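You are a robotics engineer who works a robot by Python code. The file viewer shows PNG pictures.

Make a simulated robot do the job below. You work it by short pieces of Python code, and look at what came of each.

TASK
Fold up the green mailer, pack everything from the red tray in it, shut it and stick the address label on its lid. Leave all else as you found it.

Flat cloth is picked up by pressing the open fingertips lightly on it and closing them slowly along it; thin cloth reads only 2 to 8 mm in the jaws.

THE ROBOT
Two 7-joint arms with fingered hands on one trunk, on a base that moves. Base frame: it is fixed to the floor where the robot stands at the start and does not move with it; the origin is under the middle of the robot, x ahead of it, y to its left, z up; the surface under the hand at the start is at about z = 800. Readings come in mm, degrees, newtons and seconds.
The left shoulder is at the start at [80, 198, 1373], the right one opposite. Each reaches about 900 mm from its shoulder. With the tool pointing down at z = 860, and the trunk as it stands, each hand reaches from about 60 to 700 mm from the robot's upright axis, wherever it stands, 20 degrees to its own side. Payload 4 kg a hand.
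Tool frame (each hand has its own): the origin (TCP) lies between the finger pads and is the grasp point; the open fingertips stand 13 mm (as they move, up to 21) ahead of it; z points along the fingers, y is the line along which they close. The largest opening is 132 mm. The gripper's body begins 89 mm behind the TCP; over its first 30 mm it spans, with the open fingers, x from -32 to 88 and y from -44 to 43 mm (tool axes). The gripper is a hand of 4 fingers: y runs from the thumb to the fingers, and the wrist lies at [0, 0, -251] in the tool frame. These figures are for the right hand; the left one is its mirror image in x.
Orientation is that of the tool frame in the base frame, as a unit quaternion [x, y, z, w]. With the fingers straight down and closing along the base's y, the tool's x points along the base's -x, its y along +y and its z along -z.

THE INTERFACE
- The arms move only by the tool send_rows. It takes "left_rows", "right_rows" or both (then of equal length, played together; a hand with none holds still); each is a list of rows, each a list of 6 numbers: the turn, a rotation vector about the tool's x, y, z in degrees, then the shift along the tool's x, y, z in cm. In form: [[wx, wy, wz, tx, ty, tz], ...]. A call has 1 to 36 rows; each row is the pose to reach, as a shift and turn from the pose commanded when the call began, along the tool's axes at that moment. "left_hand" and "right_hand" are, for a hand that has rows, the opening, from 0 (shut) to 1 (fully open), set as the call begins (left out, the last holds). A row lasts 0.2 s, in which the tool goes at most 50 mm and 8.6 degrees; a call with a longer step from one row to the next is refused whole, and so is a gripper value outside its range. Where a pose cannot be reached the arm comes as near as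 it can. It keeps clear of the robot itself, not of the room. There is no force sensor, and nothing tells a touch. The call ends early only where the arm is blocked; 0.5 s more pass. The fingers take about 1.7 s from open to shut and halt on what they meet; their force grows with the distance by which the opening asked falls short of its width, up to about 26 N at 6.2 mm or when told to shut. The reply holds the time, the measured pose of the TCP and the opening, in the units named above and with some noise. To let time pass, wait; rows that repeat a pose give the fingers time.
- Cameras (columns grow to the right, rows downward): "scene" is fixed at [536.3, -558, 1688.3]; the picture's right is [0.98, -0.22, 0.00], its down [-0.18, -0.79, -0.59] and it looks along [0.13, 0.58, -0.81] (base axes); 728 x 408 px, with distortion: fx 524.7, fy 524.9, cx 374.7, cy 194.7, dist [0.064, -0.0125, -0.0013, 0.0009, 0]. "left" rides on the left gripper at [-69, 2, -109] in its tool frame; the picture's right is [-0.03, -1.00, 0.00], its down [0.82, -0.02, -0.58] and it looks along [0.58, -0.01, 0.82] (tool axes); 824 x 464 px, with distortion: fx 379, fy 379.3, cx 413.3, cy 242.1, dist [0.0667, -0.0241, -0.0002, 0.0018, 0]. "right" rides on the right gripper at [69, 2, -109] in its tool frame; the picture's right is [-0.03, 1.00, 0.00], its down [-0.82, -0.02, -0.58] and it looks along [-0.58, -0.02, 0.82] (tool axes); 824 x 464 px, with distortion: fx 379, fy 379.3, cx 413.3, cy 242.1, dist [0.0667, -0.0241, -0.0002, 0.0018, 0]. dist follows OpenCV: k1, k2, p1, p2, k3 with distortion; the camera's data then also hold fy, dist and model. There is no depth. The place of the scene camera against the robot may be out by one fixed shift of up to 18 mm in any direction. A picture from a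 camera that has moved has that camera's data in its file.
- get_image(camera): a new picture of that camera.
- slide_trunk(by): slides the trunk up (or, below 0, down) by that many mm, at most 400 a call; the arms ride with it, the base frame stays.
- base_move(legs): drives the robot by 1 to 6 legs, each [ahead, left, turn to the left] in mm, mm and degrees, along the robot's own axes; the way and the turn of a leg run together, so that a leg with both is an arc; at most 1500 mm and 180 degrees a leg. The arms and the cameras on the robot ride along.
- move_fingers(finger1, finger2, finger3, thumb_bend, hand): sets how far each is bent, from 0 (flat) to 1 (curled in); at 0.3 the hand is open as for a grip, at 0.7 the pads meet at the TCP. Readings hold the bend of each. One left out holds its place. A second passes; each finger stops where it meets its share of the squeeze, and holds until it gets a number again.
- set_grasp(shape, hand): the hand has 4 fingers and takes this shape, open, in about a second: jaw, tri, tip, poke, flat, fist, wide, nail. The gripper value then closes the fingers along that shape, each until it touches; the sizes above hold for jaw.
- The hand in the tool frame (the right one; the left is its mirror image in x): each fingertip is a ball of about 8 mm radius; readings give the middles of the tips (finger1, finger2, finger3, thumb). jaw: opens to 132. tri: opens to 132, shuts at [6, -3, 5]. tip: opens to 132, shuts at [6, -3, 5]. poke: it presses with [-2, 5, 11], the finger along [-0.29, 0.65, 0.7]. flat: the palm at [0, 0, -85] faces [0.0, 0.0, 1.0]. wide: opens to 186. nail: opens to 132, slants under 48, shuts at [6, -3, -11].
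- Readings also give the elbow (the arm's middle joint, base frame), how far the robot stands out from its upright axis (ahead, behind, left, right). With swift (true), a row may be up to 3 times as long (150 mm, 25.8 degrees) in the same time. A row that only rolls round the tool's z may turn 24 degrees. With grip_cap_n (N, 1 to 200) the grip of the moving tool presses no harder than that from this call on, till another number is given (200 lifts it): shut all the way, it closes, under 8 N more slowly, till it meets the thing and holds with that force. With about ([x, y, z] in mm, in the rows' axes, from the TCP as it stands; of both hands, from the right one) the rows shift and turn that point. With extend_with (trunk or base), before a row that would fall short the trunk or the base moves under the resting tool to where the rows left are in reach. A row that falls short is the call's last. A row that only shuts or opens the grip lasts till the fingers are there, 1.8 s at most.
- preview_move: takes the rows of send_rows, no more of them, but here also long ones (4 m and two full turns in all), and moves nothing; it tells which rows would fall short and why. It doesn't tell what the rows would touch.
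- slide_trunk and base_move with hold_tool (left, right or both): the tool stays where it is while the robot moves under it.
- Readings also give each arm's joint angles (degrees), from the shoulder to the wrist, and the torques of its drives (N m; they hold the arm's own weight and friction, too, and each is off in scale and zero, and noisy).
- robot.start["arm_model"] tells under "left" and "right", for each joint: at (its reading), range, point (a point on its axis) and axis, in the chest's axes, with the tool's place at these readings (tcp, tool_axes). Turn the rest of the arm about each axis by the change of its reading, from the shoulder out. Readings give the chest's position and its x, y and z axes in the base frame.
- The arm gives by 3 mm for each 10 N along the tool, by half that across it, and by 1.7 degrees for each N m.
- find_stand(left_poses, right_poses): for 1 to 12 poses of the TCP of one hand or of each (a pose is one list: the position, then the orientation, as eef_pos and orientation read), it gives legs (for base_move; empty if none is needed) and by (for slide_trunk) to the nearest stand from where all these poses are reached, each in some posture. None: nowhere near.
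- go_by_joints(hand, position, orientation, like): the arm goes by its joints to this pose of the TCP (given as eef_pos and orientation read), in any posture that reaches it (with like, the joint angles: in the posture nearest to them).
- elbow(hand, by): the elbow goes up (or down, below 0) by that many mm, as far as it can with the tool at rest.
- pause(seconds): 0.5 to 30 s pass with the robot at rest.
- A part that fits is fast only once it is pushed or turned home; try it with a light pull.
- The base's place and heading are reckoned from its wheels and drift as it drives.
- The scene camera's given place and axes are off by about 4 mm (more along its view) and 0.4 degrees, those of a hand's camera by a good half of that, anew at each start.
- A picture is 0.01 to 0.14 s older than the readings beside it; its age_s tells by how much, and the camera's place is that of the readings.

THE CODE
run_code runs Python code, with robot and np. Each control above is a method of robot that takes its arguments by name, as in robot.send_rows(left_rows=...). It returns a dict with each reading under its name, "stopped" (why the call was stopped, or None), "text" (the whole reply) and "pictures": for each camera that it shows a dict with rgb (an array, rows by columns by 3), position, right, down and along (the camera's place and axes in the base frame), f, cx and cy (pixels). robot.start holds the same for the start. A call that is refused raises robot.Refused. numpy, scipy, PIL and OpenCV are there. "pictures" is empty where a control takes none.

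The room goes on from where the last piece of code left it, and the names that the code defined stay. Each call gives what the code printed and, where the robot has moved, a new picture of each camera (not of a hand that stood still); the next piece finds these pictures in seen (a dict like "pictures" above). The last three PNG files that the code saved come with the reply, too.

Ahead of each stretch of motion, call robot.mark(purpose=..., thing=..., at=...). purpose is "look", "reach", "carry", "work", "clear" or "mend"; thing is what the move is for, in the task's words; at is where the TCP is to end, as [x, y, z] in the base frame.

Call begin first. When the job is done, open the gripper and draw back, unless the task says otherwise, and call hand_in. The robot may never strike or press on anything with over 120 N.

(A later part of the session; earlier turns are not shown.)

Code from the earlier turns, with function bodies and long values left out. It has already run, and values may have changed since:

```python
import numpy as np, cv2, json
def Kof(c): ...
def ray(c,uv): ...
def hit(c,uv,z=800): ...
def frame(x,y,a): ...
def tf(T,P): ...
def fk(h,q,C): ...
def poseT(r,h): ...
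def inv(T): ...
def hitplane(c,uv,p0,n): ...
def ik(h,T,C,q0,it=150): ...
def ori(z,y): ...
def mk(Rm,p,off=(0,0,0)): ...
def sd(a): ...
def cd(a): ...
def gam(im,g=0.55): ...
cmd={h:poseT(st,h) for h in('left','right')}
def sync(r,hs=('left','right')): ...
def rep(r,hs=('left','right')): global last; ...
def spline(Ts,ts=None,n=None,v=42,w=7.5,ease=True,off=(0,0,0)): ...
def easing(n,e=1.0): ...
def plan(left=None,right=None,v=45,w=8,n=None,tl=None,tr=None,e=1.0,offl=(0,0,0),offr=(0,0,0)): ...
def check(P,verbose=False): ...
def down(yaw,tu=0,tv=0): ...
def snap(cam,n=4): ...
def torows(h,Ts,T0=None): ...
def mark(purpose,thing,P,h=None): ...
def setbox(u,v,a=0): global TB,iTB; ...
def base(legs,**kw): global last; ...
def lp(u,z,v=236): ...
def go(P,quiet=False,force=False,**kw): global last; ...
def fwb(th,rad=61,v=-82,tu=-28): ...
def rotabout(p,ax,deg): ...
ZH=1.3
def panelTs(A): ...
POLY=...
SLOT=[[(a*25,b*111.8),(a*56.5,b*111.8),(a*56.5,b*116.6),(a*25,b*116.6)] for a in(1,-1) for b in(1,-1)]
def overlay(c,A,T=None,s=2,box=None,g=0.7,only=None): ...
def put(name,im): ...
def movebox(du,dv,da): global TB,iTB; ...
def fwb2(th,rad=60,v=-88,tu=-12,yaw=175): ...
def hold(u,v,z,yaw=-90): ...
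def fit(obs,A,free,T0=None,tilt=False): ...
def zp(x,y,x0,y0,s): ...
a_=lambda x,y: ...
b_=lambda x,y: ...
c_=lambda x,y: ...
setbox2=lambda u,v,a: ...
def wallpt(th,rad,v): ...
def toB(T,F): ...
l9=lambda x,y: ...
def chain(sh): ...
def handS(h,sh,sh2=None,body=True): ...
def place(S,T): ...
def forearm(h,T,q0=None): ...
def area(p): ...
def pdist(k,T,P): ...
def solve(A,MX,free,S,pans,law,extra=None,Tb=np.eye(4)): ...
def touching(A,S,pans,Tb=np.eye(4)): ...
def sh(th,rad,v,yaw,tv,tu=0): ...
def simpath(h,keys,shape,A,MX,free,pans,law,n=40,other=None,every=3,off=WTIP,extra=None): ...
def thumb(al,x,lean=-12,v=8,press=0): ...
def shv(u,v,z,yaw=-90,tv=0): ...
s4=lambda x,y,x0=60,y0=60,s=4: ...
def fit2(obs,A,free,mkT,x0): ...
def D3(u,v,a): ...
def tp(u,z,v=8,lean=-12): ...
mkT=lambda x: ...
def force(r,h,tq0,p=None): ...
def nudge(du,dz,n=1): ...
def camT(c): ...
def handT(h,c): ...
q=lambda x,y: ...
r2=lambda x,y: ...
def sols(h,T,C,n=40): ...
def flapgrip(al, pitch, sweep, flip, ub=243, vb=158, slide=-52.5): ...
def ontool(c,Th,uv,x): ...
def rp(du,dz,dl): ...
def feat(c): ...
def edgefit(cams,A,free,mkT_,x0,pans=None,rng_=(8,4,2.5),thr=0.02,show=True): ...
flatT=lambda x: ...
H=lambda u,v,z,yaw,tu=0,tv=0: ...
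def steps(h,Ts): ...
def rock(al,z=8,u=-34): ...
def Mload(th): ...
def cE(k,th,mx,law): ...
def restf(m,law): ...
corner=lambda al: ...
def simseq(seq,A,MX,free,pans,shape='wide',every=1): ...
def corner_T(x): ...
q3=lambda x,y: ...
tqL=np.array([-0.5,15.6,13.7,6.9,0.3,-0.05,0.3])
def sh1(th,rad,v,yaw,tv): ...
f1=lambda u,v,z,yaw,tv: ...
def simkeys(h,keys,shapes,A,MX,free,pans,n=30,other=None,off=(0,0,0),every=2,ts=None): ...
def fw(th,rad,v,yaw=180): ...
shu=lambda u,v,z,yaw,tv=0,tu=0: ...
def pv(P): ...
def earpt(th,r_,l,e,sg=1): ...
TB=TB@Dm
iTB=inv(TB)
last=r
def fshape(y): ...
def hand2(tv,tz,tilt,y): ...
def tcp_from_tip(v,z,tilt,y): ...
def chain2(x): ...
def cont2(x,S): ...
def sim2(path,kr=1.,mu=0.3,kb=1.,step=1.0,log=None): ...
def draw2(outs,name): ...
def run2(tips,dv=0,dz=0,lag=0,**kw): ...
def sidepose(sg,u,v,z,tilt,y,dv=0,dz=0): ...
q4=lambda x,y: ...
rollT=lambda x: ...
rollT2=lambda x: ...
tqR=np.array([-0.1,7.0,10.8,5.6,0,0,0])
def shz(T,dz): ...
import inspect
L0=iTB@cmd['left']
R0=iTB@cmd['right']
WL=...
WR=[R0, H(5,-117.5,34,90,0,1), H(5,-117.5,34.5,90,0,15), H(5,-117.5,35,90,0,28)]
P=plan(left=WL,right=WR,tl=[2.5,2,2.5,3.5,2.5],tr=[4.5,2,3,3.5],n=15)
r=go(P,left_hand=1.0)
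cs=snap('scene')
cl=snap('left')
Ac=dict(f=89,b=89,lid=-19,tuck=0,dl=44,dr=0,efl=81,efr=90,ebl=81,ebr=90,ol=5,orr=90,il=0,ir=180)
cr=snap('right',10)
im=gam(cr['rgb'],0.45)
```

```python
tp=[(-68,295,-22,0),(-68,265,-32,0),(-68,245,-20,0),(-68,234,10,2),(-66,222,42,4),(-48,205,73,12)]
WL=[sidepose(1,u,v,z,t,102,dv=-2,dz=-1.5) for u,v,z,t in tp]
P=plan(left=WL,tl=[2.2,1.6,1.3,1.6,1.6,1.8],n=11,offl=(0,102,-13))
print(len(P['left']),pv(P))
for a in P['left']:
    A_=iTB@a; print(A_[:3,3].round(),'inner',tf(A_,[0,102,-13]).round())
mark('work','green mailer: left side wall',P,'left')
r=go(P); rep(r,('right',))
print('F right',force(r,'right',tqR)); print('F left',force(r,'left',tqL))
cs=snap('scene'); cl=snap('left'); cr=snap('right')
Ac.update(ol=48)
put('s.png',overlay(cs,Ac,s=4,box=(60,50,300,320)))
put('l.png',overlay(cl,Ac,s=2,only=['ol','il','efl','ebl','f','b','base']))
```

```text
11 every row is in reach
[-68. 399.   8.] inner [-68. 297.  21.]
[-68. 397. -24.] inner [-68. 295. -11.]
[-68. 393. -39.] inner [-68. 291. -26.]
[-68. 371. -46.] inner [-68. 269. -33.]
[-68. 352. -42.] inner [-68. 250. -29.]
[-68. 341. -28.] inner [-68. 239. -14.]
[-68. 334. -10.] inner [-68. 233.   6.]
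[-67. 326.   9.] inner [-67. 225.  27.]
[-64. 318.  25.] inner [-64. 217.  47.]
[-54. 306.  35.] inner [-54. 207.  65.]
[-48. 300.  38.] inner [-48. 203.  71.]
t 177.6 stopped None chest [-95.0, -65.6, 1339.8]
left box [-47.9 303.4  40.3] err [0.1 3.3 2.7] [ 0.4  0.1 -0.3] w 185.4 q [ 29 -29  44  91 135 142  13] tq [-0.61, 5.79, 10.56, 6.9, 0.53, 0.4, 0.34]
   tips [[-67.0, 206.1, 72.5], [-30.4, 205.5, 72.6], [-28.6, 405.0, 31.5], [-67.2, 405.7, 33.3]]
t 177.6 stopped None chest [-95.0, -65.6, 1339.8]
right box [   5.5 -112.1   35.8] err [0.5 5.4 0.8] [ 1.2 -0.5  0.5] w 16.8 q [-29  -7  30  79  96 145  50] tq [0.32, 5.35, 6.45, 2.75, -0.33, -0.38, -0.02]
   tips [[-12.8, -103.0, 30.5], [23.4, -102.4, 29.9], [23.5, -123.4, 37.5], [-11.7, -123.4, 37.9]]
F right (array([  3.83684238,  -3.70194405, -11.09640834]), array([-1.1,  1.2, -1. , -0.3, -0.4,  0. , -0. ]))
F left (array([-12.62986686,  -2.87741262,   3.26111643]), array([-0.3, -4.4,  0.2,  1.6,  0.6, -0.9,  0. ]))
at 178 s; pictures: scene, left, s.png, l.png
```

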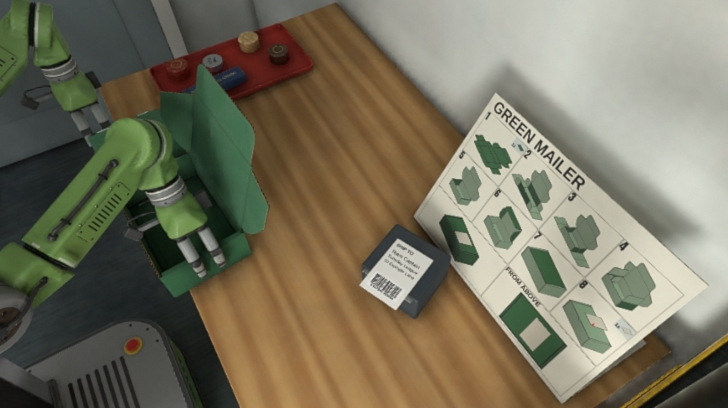

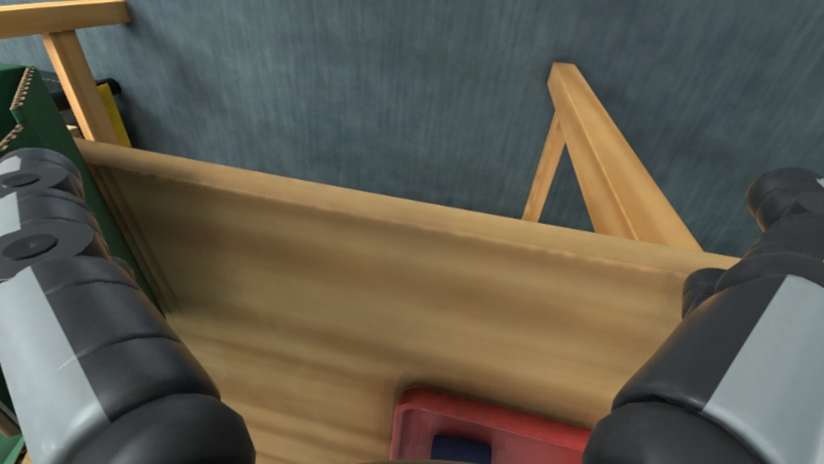

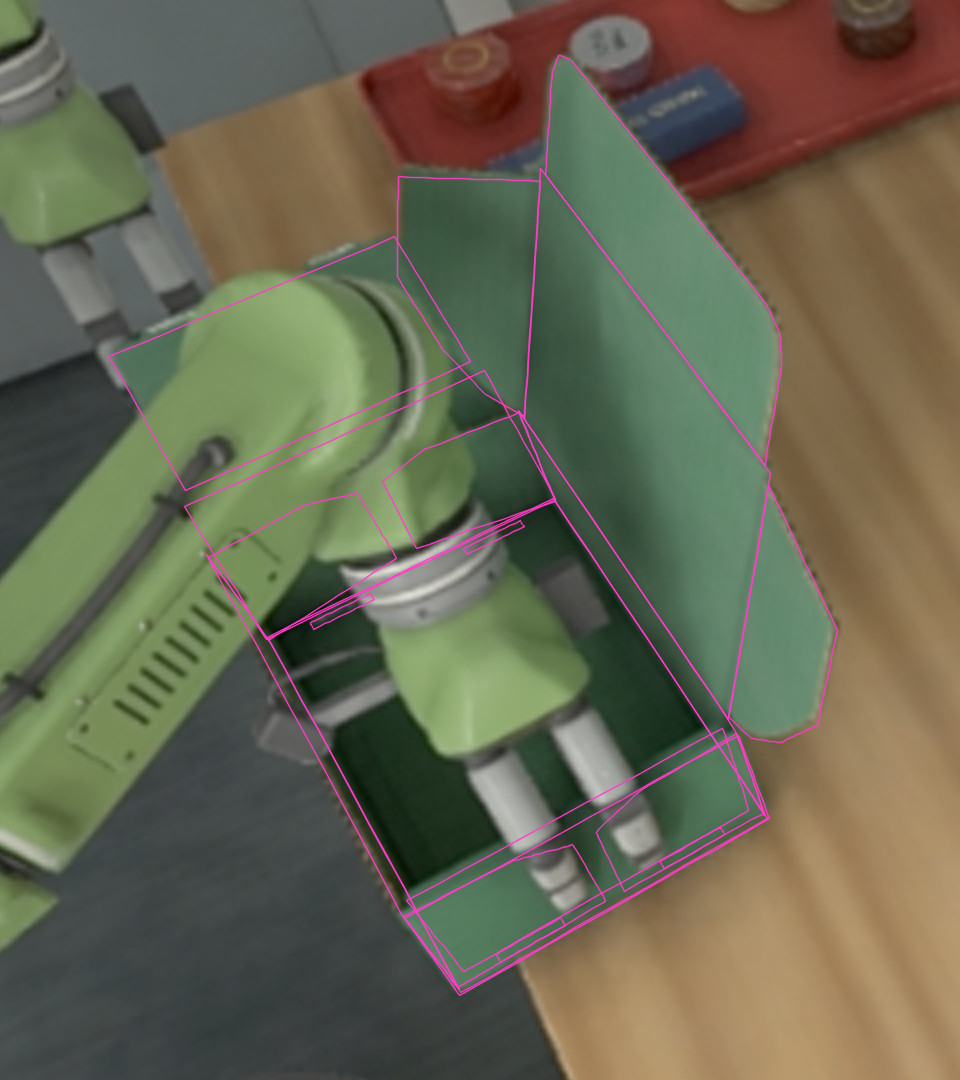

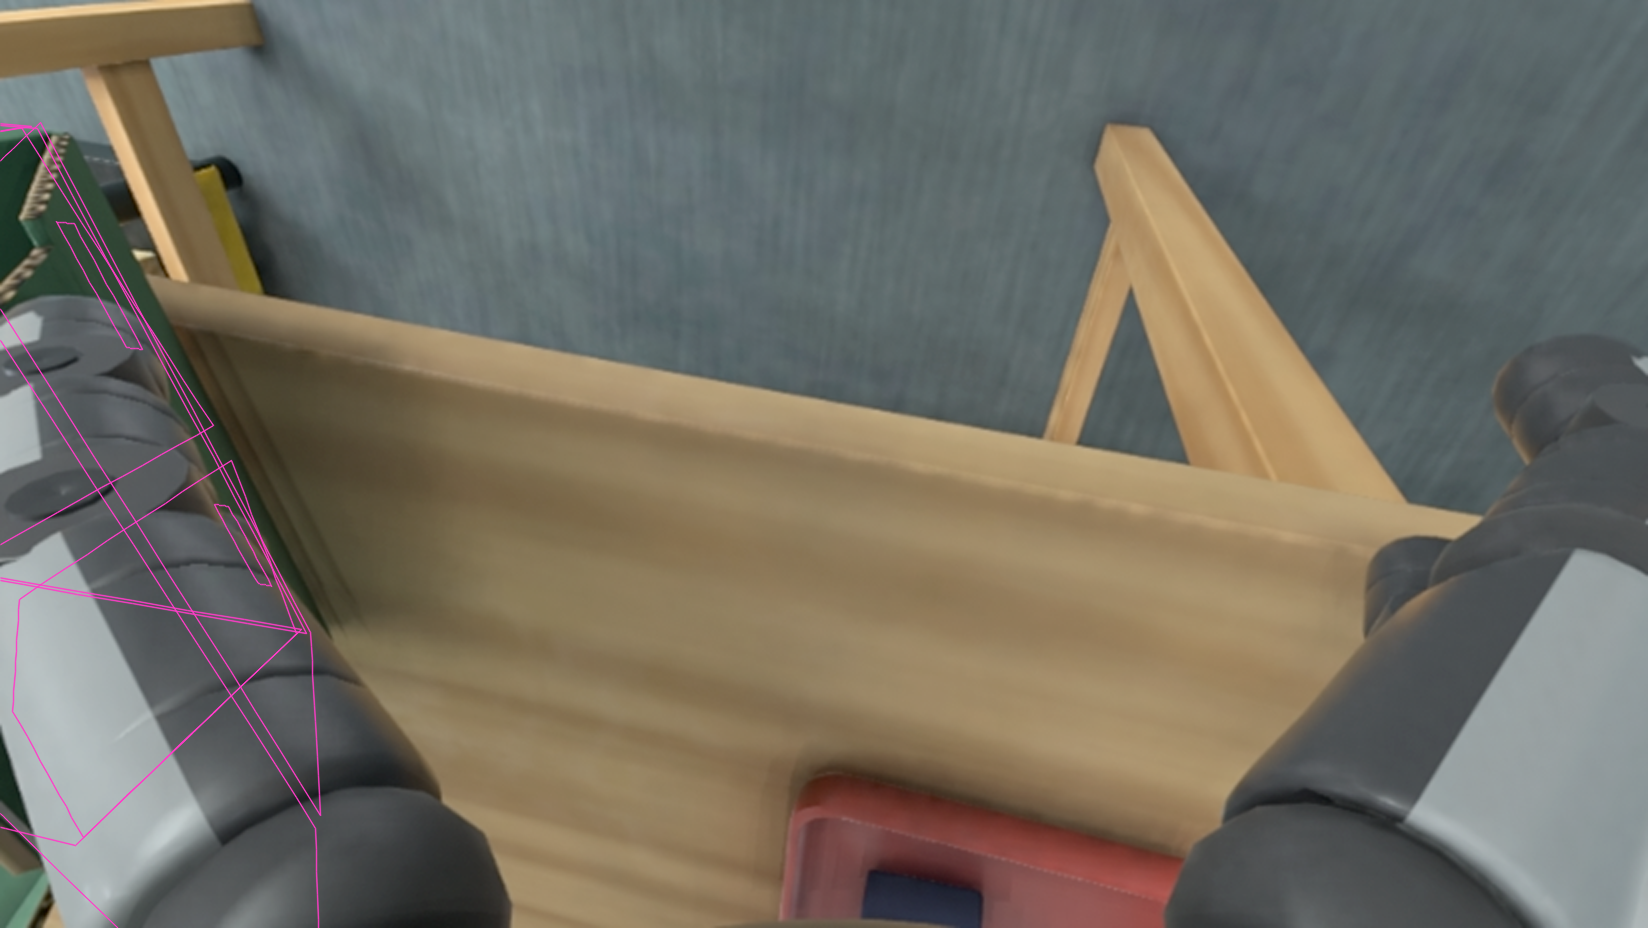

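```python
for nm,uv in [('front hinge corner',(65,133)),('hinge far',(335,640)),('outer top front',(24,215)),('inner front',(45,252))]:
    print(nm,[tf(iTB,hit(cl,r2(*uv),800+z)).round(1).tolist() for z in (0,3,57,62)])
def mkB(x):
    D=frame(*x); D[2,3]=0; return TB@D
T_,A_,x_=edgefit([cs],Ac,['lid','dl','ol','f','b'],mkB,[0,0,0],pans=['lid','tuck','dl','dr','il','f'])
print(tf(iTB,cl['position']))
put('l.png',cv2.resize(gam(cl['rgb'],0.55)[40:340,0:220],None,fx=4,fy=4,interpolation=cv2.INTER_CUBIC))
put('s.png',cv2.resize(gam(cs['rgb'],0.55)[90:310,70:290],None,fx=5,fy=5,interpolation=cv2.INTER_CUBIC))
```

```text
front hinge corner [[-75.8, 123.9, 0.0], [-76.6, 128.0, 3.0], [-91.4, 200.7, 57.0], [-92.7, 207.5, 62.0]]
hinge far [[81.5, 127.3, 0.0], [77.5, 131.2, 3.0], [5.2, 202.8, 57.0], [-1.5, 209.4, 62.0]]
outer top front [[-56.2, 99.7, 0.0], [-57.4, 104.3, 3.0], [-79.4, 185.9, 57.0], [-81.4, 193.4, 62.0]]
inner front [[-47.4, 99.7, 0.0], [-48.8, 104.3, 3.0], [-73.9, 185.9, 57.0], [-76.3, 193.4, 62.0]]
pose [1.8 3.8 0.3] {'lid': -23.2, 'dl': 35.4, 'ol': 47.5, 'f': 89.5, 'b': 92.3} n 111 med 0.26
[-116.13519141  322.79061557  147.6       ]
at 178 s; pictures: l.png, s.png
```

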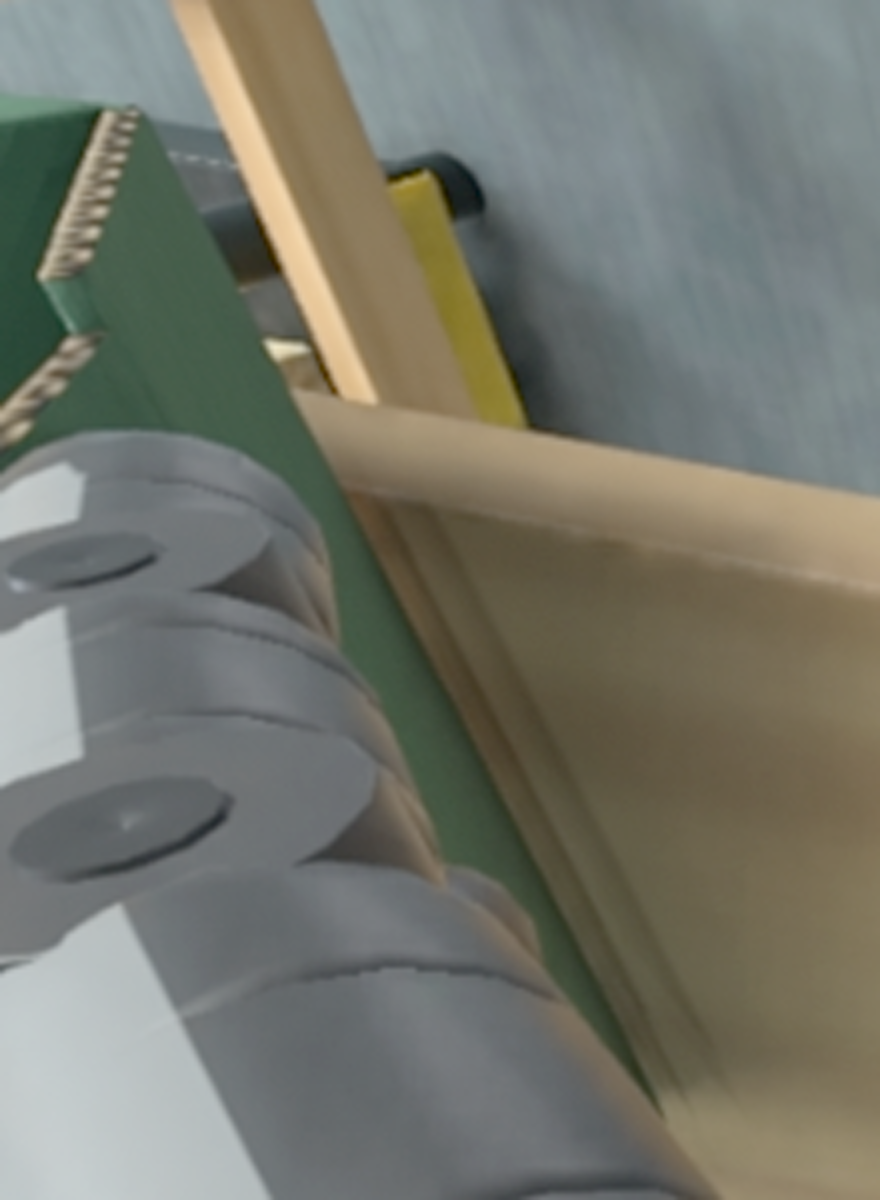

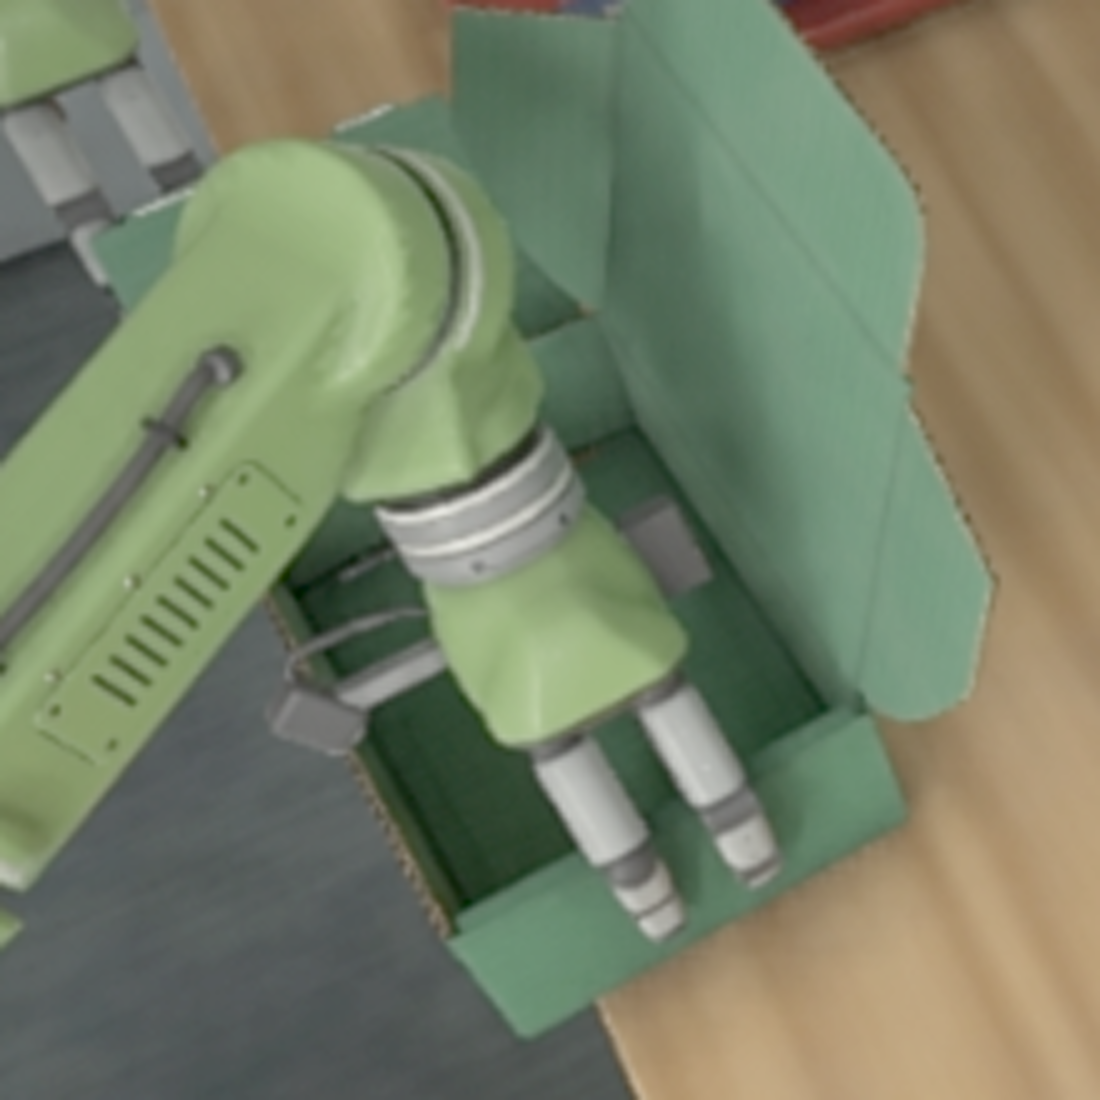

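```python
TR=poseT(last,'right'); TL=poseT(last,'left')
s5=lambda x,y:(70+(x+.5)/5-.5,90+(y+.5)/5-.5)
def onplane(c,uv,T,ax,val):
    o=tf(inv(T),c['position']); d=inv(T)[:3,:3]@ray(c,uv); return o+d*(val-o[ax])/d[ax]
for uv in [(620,525),(668,495),(712,575),(675,592)]:
    print([onplane(cs,s5(*uv),TR,1,y).round().tolist() for y in(-20,0,20)])
movebox(1.2,4,0.3)
Ac.update(lid=-21,b=90,f=89.5,dl=38)
T_,A_,x_=edgefit([cs],Ac,['lid','dl','ol'],mkB,[0,0,0],pans=['lid','tuck','dl','dr','il','f'])
Ac.update(lid=A_['lid'],dl=A_['dl'])
# flap angle needed to clear the inner panel, for several lid leans
def polypts(k,st=2.):
    p=np.array(POLY[k],float); p=np.vstack([p,p[:1]]); q=np.vstack([np.linspace(a,b,max(2,int(np.linalg.norm(b-a)/st))) for a,b in zip(p,p[1:])]); return np.c_[q,np.full(len(q),ZH)]
ei=polypts('il'); ed=polypts('dl')
def clash(A):
    PT=panelTs(A); return min(pdist('dl',PT['dl'],tf(PT['il'],ei)).min(),pdist('il',PT['il'],tf(PT['dl'],ed)).min())
for lid in(-21,-30,-40):
    phi=Ac['dl']; o=[]
    for ol,il in [(a,0) for a in range(60,91,2)]+[(90,a) for a in range(2,121,2)]:
        while clash({**Ac,'lid':lid,'ol':ol,'il':il,'dl':phi})<1.2 and phi<179: phi+=1
        if (il==0 and ol%6==0) or (il and il%10==0): o.append('%d/%d:%d'%(ol,il,phi))
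    print(lid,' '.join(o))
for phi in(60,80,90,100,120):
    PT=panelTs({**Ac,'dl':phi}); print(phi,tf(PT['dl'],[[180,152,ZH],[215,175,ZH],[272,175,ZH]]).round().tolist())
```

```text
[[-29.0, -20.0, -141.0], [-31.0, 0.0, -132.0], [-32.0, 20.0, -124.0]]
[[-47.0, -20.0, -143.0], [-49.0, 0.0, -134.0], [-51.0, 20.0, -126.0]]
[[-48.0, -20.0, -109.0], [-50.0, 0.0, -100.0], [-51.0, 20.0, -90.0]]
[[-34.0, -20.0, -110.0], [-36.0, 0.0, -100.0], [-37.0, 20.0, -91.0]]
box in table frame [-156.7   -8.6] 4.2
pose [ 0.4 -0.2 -0.2] {'lid': -20.1, 'dl': 38.2, 'ol': 47.6} n 111 med 0.36
-21 60/0:38 66/0:38 72/0:38 78/0:52 84/0:68 90/0:83 90/10:99 90/20:119 90/30:136 90/40:147 90/50:156 90/60:161 90/70:164 90/80:166 90/90:167 90/100:167 90/110:167 90/120:167
-30 60/0:38 66/0:38 72/0:38 78/0:51 84/0:67 90/0:83 90/10:97 90/20:113 90/30:127 90/40:139 90/50:148 90/60:154 90/70:158 90/80:162 90/90:162 90/100:162 90/110:162 90/120:162
-40 60/0:38 66/0:38 72/0:38 78/0:38 84/0:67 90/0:83 90/10:95 90/20:109 90/30:122 90/40:132 90/50:140 90/60:146 90/70:151 90/80:155 90/90:155 90/100:155 90/110:155 90/120:155
60 [[52.0, 131.0, 115.0], [46.0, 143.0, 155.0], [65.0, 143.0, 208.0]]
80 [[48.0, 117.0, 117.0], [38.0, 121.0, 157.0], [58.0, 121.0, 211.0]]
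90 [[47.0, 110.0, 117.0], [38.0, 110.0, 158.0], [57.0, 110.0, 211.0]]
100 [[48.0, 103.0, 117.0], [38.0, 99.0, 157.0], [58.0, 99.0, 211.0]]
120 [[52.0, 89.0, 115.0], [46.0, 78.0, 155.0], [65.0, 78.0, 208.0]]
at 178 s; pictures: none, as the robot has not moved
```

```python
print(tf(iTB@cmd['left'],[0,102,-13]))
tp=[(-30,184,97,14),(-14,165,119,17),(-10,147,129,19),(-10,128,133,20)]
WL=[sidepose(1,u,v,z,t,102,dv=-2.5,dz=-2) for u,v,z,t in tp]
P=plan(left=WL,tl=[1.6,1.6,1.6,1.8],n=7,offl=(0,102,-13))
print(len(P['left']),pv(P))
mark('work','green mailer: left side wall',P,'left')
r=go(P); rep(r,('right',))
cs=snap('scene'); cl=snap('left'); cr=snap('right')
Ac.update(ol=90,dl=85,efl=90,ebl=90)
put('s.png',overlay(cs,Ac,s=4,box=(60,50,300,320)))
put('l.png',overlay(cl,Ac,s=2,only=['ol','il','dl','f','b','base']))
```

```text
[-48.15736878 199.25488158  71.5       ]
7 every row is in reach
t 179.7 stopped None chest [-95.0, -65.5, 1339.8]
left box [-10.2 219.5  86.3] err [-0.2  2.6  2.4] [ 0.6  0.1 -0.3] w 185.4 q [ 18 -26  47  90 136 153  19] tq [-1.48, 6.95, 11.19, 6.54, 1.0, 0.87, 0.23]
   tips [[-27.9, 128.8, 131.2], [7.5, 128.6, 131.5], [9.1, 319.0, 63.8], [-28.8, 319.2, 65.4]]
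t 179.7 stopped None chest [-95.0, -65.5, 1339.8]
right box [   3.8 -116.5   35.7] err [0.6 5.  0.7] [ 1.2 -0.5  0.5] w 16.5 q [-29  -7  30  79  96 145  50] tq [-0.16, 5.21, 6.98, 2.75, -0.15, -0.07, -0.03]
   tips [[-14.2, -108.5, 28.2], [21.5, -107.2, 29.5], [21.5, -127.0, 38.0], [-13.5, -127.7, 37.8]]
at 180 s; pictures: scene, left, s.png, l.png
```

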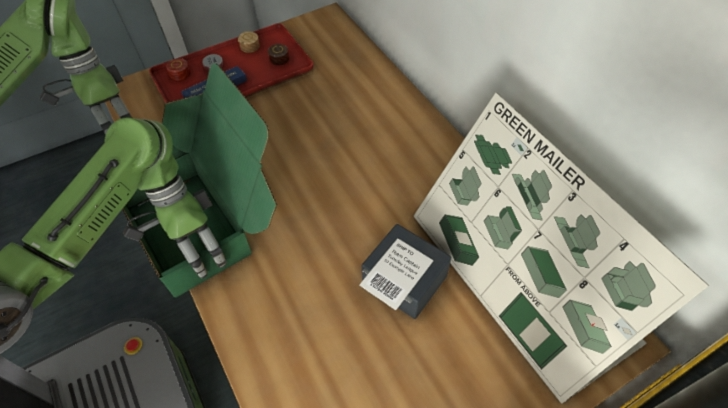

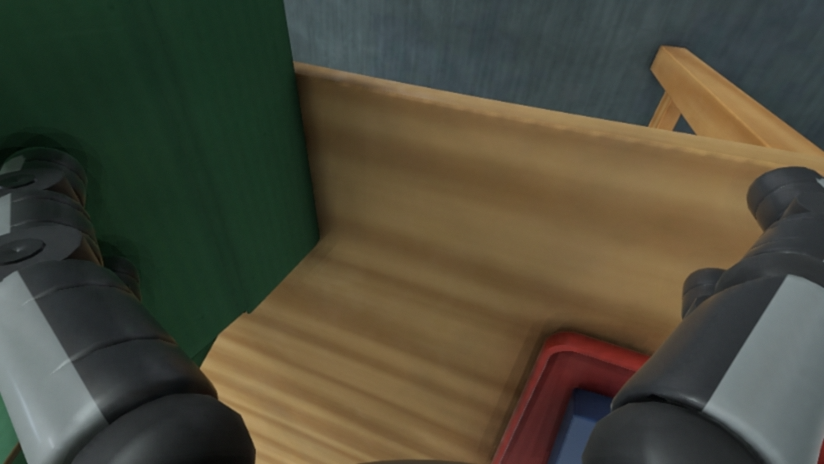

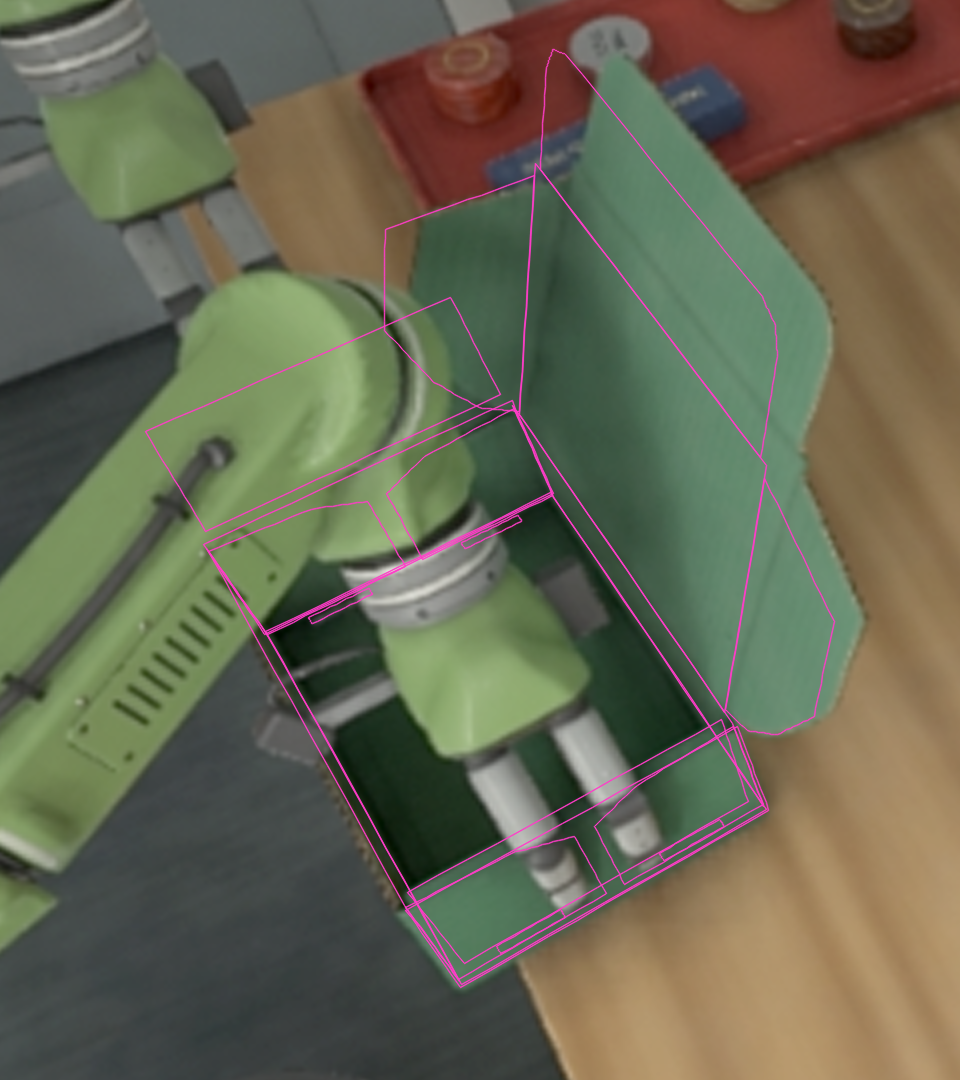

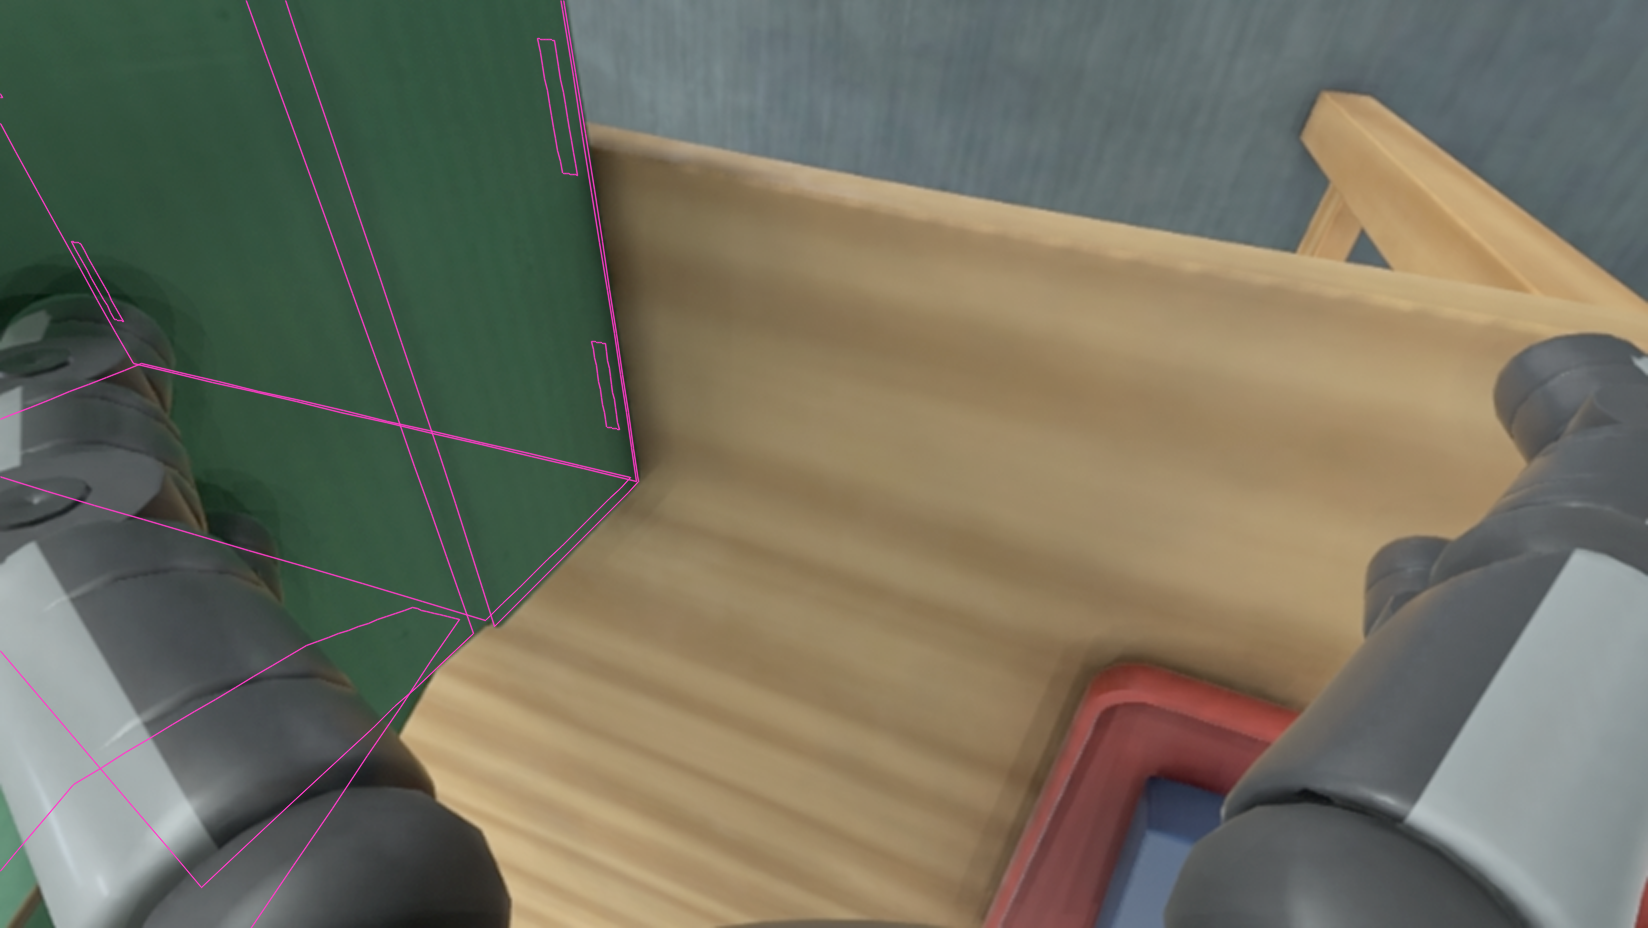

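```python
T_,A_,x_=edgefit([cs],{**Ac,'lid':-29,'dl':80},['lid','dl'],mkB,[0,0,0],pans=['lid','tuck','dl','dr','f'])
tp=[(-10,111,135,20),(-10,93,130,20)]
WL=[sidepose(1,u,v,z,t,102,dv=-2.5,dz=-1) for u,v,z,t in tp]
P=plan(left=WL,n=5,offl=(0,102,-13))
print(len(P['left']),pv(P))
mark('work','green mailer: left inner wall',P,'left')
r=go(P); rep(r,('right',))
cs=snap('scene'); cl=snap('left'); cr=snap('right')
Ac.update(il=38,dl=130,lid=-33)
put('s.png',overlay(cs,Ac,s=4,box=(60,50,300,320)))
put('l.png',overlay(cl,Ac,s=2,only=['ol','il','dl']))
```

```text
pose [ 0.9 -0.3 -0.3] {'lid': -26.6, 'dl': 86.4} n 97 med 0.33
5 every row is in reach
t 181.1 stopped None chest [-95.1, -65.6, 1339.9]
left box [-10.8 184.5  85.1] err [-0.8  2.6  3.2] [-0.1  0.1 -0.1] w 185.6 q [ 12 -25  43  94 140 150  28] tq [-2.37, 6.36, 10.25, 6.13, 0.89, 0.51, 0.35]
   tips [[-28.4, 92.3, 133.2], [7.2, 92.1, 132.8], [8.2, 283.8, 61.3], [-29.7, 283.9, 63.0]]
t 181.1 stopped None chest [-95.1, -65.6, 1339.9]
right box [   2.1 -117.8   34.9] err [-1.1  3.7 -0.1] [ 1.2 -0.5  0.5] w 16.5 q [-29  -7  30  79  96 145  50] tq [-0.24, 5.34, 6.74, 2.68, -0.08, -0.06, 0.01]
   tips [[-15.9, -109.8, 27.4], [19.8, -108.5, 28.7], [19.8, -128.3, 37.2], [-15.2, -129.1, 37.0]]
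at 181 s; pictures: scene, left, s.png, l.png
```

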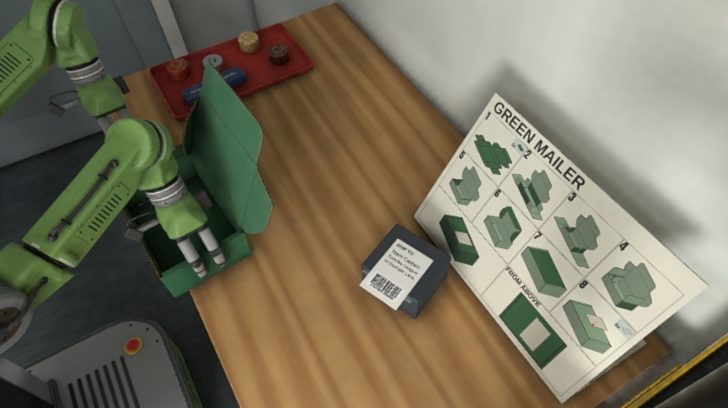

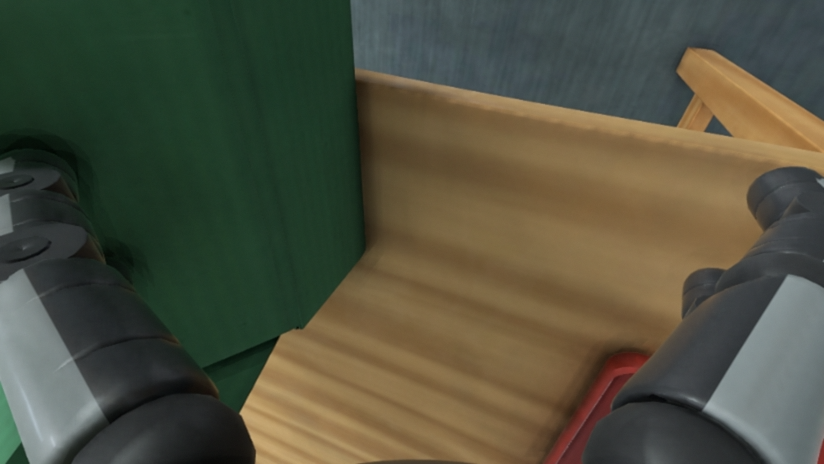

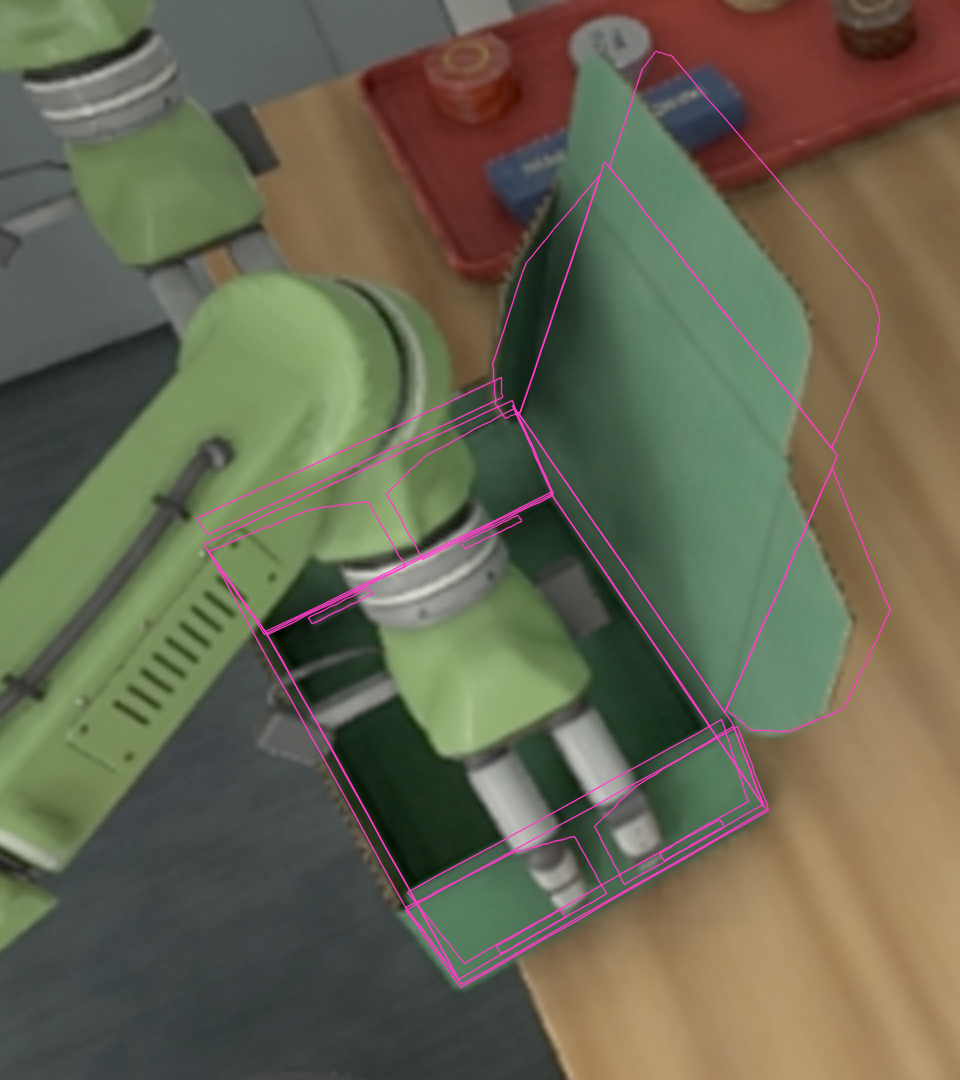

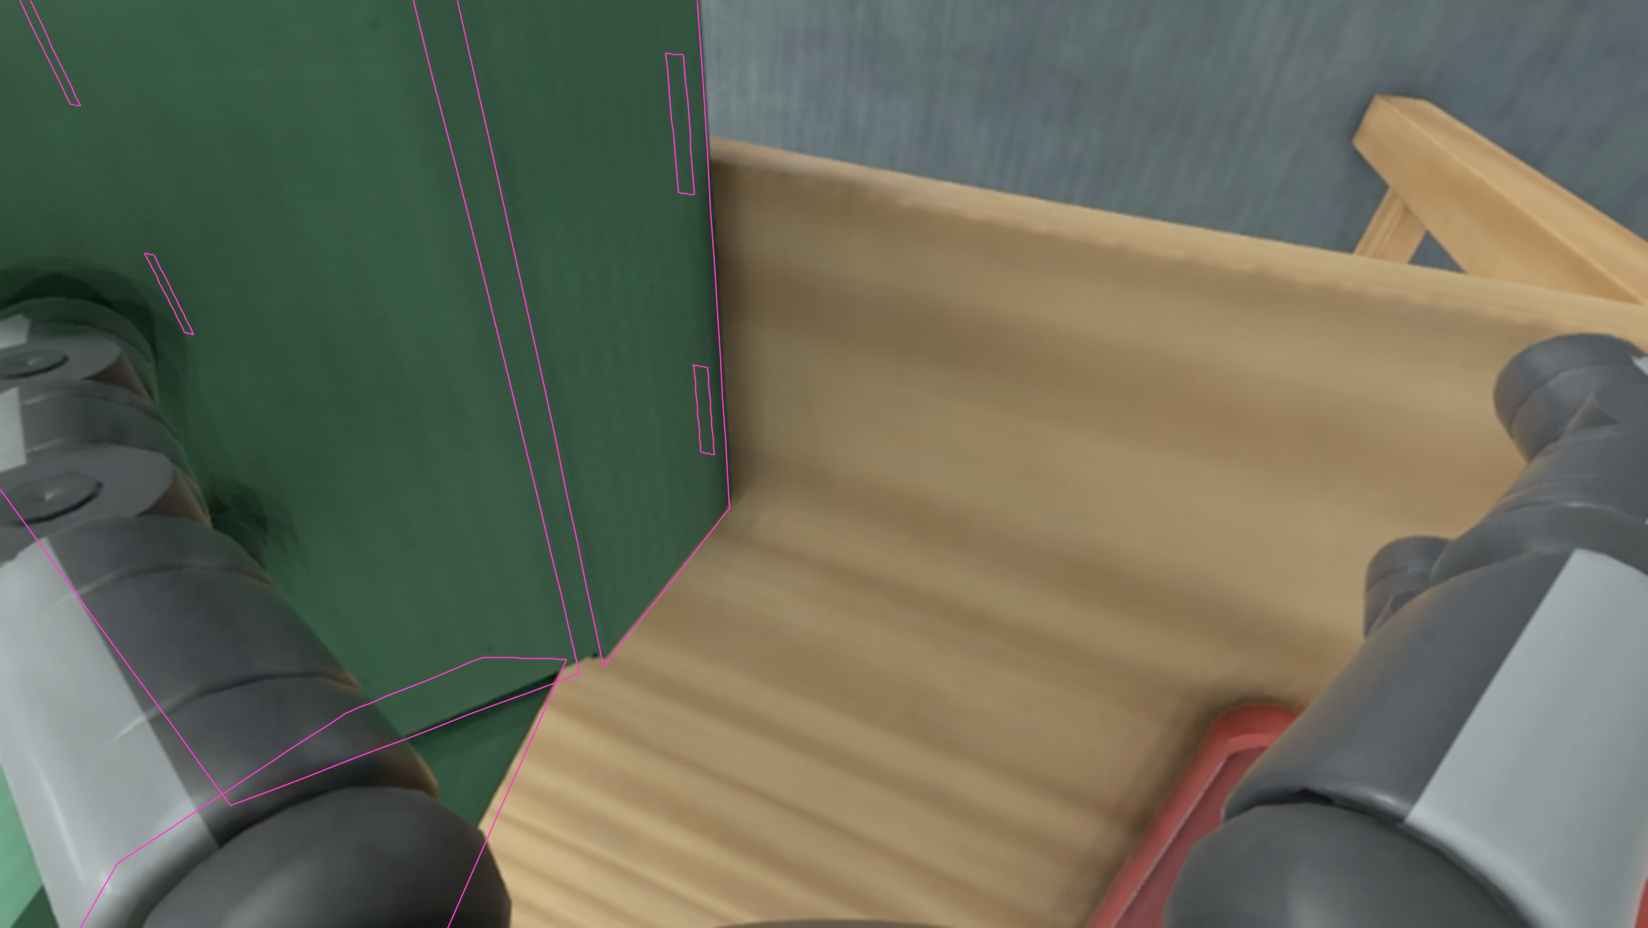

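```python
tipsA=[(158,106,16,102),(147,129,19,102),(128,133,20,102),(111,135,20,102),(93,131,20,102)]
tipsB=[(91,128,20,98),(87,124,20,91),(83,119,20,83),(79,114,20,74),(75,108,20,62),(71,102,20,50),(67,96,20,39),(65,91,19.5,34),(64,81,15,34),(63.5,66,8.5,34),(65.5,49,3,34),(68,37,0,34)]
pre=[(262,-10,0,102),(234,10,2,102),(222,42,4,102),(205,73,12,102),(184,97,14,102)]
for kw in [dict(),dict(lag=1),dict(lag=-1),dict(dv=3,dz=3),dict(dv=-3,dz=-3)]:
    o=run2(pre+tipsA+tipsB,**kw)
print([tuple(np.round(tcp_from_tip(*t))) for t in tipsB])
print(iTB@cmd['right'])
```

```text
0 0 0 {} -4/-9 -4/-9 -4/-9 -4/-9 -4/-8 -4/-8 -4/-8 -4/-8 -4/-8 -4/-8 -4/-8 -4/-7 -4/-7 -4/-7 -4/-7 -4/-7 -4/-7 -4/-7 -4/-7 -4/-7 -4/-7 |  | maxF 0
0 0 1 {} -4/-9 -4/-9 -4/-9 -4/-9 -4/-8 -4/-8 -4/-8 -4/-8 -4/-8 -4/-8 -4/-8 -4/-8 -4/-7 -4/-7 -4/-7 -4/-7 -4/-7 -4/-7 -4/-7 -4/-7 -4/-7 |  | maxF 0
0 0 -1 {} -4/-9 -4/-9 -4/-9 -4/-9 -4/-8 -4/-8 -4/-8 -4/-8 -4/-8 -4/-8 -4/-8 -4/-7 -4/-7 -4/-7 -4/-7 -4/-7 -4/-7 -4/-7 -4/-7 -4/-7 -4/-7 |  | maxF 0
3 3 0 {} -2/-12 -2/-11 -2/-11 -2/-11 -2/-10 -2/-10 -2/-10 -2/-10 -2/-10 -2/-9 -2/-9 -2/-9 -2/-9 -3/-9 -3/-9 -3/-8 -3/-8 -3/-8 -3/-8 -3/-8 -3/-8 |  | maxF 0
-3 -3 0 {} -6/-6 -6/-6 -6/-6 -6/-6 -6/-5 -6/-5 -6/-5 -6/-5 -6/-5 -6/-5 -6/-5 -6/-5 -6/-5 -6/-5 -6/-5 -6/-5 -6/-5 -6/-5 -6/-5 -6/-5 -6/-5 |  | maxF 0
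[(np.float64(180.0), np.float64(85.0)), (np.float64(170.0), np.float64(87.0)), (np.float64(161.0), np.float64(90.0)), (np.float64(150.0), np.float64(93.0)), (np.float64(135.0), np.float64(92.0)), (np.float64(120.0), np.float64(90.0)), (np.float64(105.0), np.float64(88.0)), (np.float64(99.0), np.float64(85.0)), (np.float64(98.0), np.float64(77.0)), (np.float64(98.0), np.float64(66.0)), (np.float64(100.0), np.float64(52.0)), (np.float64(102.0), np.float64(42.0))]
[[-9.99986292e-01  4.62308166e-03 -2.45813612e-03  3.16377831e+00]
 [ 5.23596383e-03  8.82935490e-01 -4.69465127e-01 -1.21518231e+02]
 [-5.55111512e-17 -4.69471563e-01 -8.82947593e-01  3.50000000e+01]
 [ 0.00000000e+00  0.00000000e+00  0.00000000e+00  1.00000000e+00]]
at 181 s; pictures: none, as the robot has not moved
```

```python
pre=[(265,-32,0,102),(245,-20,0,102),(234,10,2,102),(222,42,4,102),(205,73,12,102),(184,97,14,102)]
for kw in [dict(),dict(lag=1),dict(lag=-1),dict(dv=3,dz=3),dict(dv=-3,dz=-3),dict(mu=0.8)]:
    o=run2(pre+tipsA+tipsB,**kw)
```

```text
0 0 0 {} 11/1 20/5 28/12 20/2 20/2 19/2 18/2 18/2 18/2 18/2 17/2 17/2 17/2 17/2 16/2 16/2 16/2 16/3 16/3 15/3 15/3 15/3 |  | maxF 0.4
0 0 1 {} 11/1 20/5 28/12 20/2 20/2 19/2 18/2 18/2 18/2 18/2 17/2 17/2 17/2 17/2 16/2 16/2 16/2 16/2 16/3 15/3 15/3 15/3 |  | maxF 0.4
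0 0 -1 {} 11/1 20/5 28/12 20/2 20/2 19/2 18/2 18/2 18/2 17/2 17/2 17/2 17/2 16/2 16/2 16/2 16/2 16/3 15/3 15/3 15/3 15/3 |  | maxF 0.4
3 3 0 {} 10/1 20/5 28/12 20/4 20/4 19/4 19/4 18/4 18/4 18/4 17/4 17/4 17/4 17/4 16/4 16/4 16/4 16/4 16/4 15/4 15/4 15/4 |  | maxF 0.5
-3 -3 0 {} 11/1 20/5 28/12 23/3 22/3 21/3 21/3 20/3 20/3 20/3 17/3 16/3 16/3 16/3 16/3 16/3 16/3 16/3 15/3 15/3 15/3 15/3 |  | maxF 0.4
0 0 0 {'mu': 0.8} 10/1 18/8 28/11 21/0 20/1 19/1 19/1 18/1 18/1 18/1 18/1 17/1 17/1 17/1 17/1 16/1 16/1 16/1 16/1 16/1 15/1 15/1 |  | maxF 0.9
at 181 s; pictures: none, as the robot has not moved
```

```python
src=inspect.getsource(sim2).replace('def sim2(path,kr=1.,mu=0.3,kb=1.,step=1.0,log=None):','def sim2(path,kr=1.,mu=0.3,kb=1.,step=1.0,log=None,xi=(90,18,18)):').replace('x=np.zeros(3); mx=np.zeros(3);','x=np.array(xi,float); mx=x.copy();')
sim2_old=sim2; exec(src)
for kw in [dict(),dict(lag=1),dict(lag=-1),dict(dv=3,dz=3),dict(dv=-3,dz=-3),dict(mu=0.8)]:
    o=run2([(94,132,20,102)]+tipsB,**kw)
```

```text
0 0 0 {} 88/44 88/50 88/57 88/64 88/72 88/79 88/86 90/89 90/100 89/116 85/132 84/141 | in20@I67:1.4 ear@I8:2.0 | maxF 2.0
0 0 1 {} 90/41 90/46 90/52 89/58 89/70 89/76 89/83 86/92 90/100 89/116 85/132 84/141 | in20@I67:1.4 ear@I8:2.1 | maxF 2.1
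0 0 -1 {} 85/52 85/60 84/68 84/70 84/78 84/86 85/91 90/89 90/100 89/116 85/132 84/141 | in20@I67:1.4 ear@I8:2.0 | maxF 2.0
3 3 0 {} 86/45 86/51 85/58 85/64 85/72 85/79 85/86 88/89 88/99 86/115 82/132 84/142 | in20@I63:1.6 ear@I8:2.2 | maxF 2.2
-3 -3 0 {} 89/47 89/53 89/60 89/67 89/75 89/82 89/89 91/91 91/102 91/116 89/132 85/141 | in20@I71:1.2 ear@I7:0.6 | maxF 9.9
0 0 0 {'mu': 0.8} 88/44 88/50 88/57 88/64 89/70 90/77 90/83 90/89 90/99 90/115 90/131 85/141 | in20@I66:1.3 ear@I7:0.7 | maxF 1.3
at 181 s; pictures: none, as the robot has not moved
```

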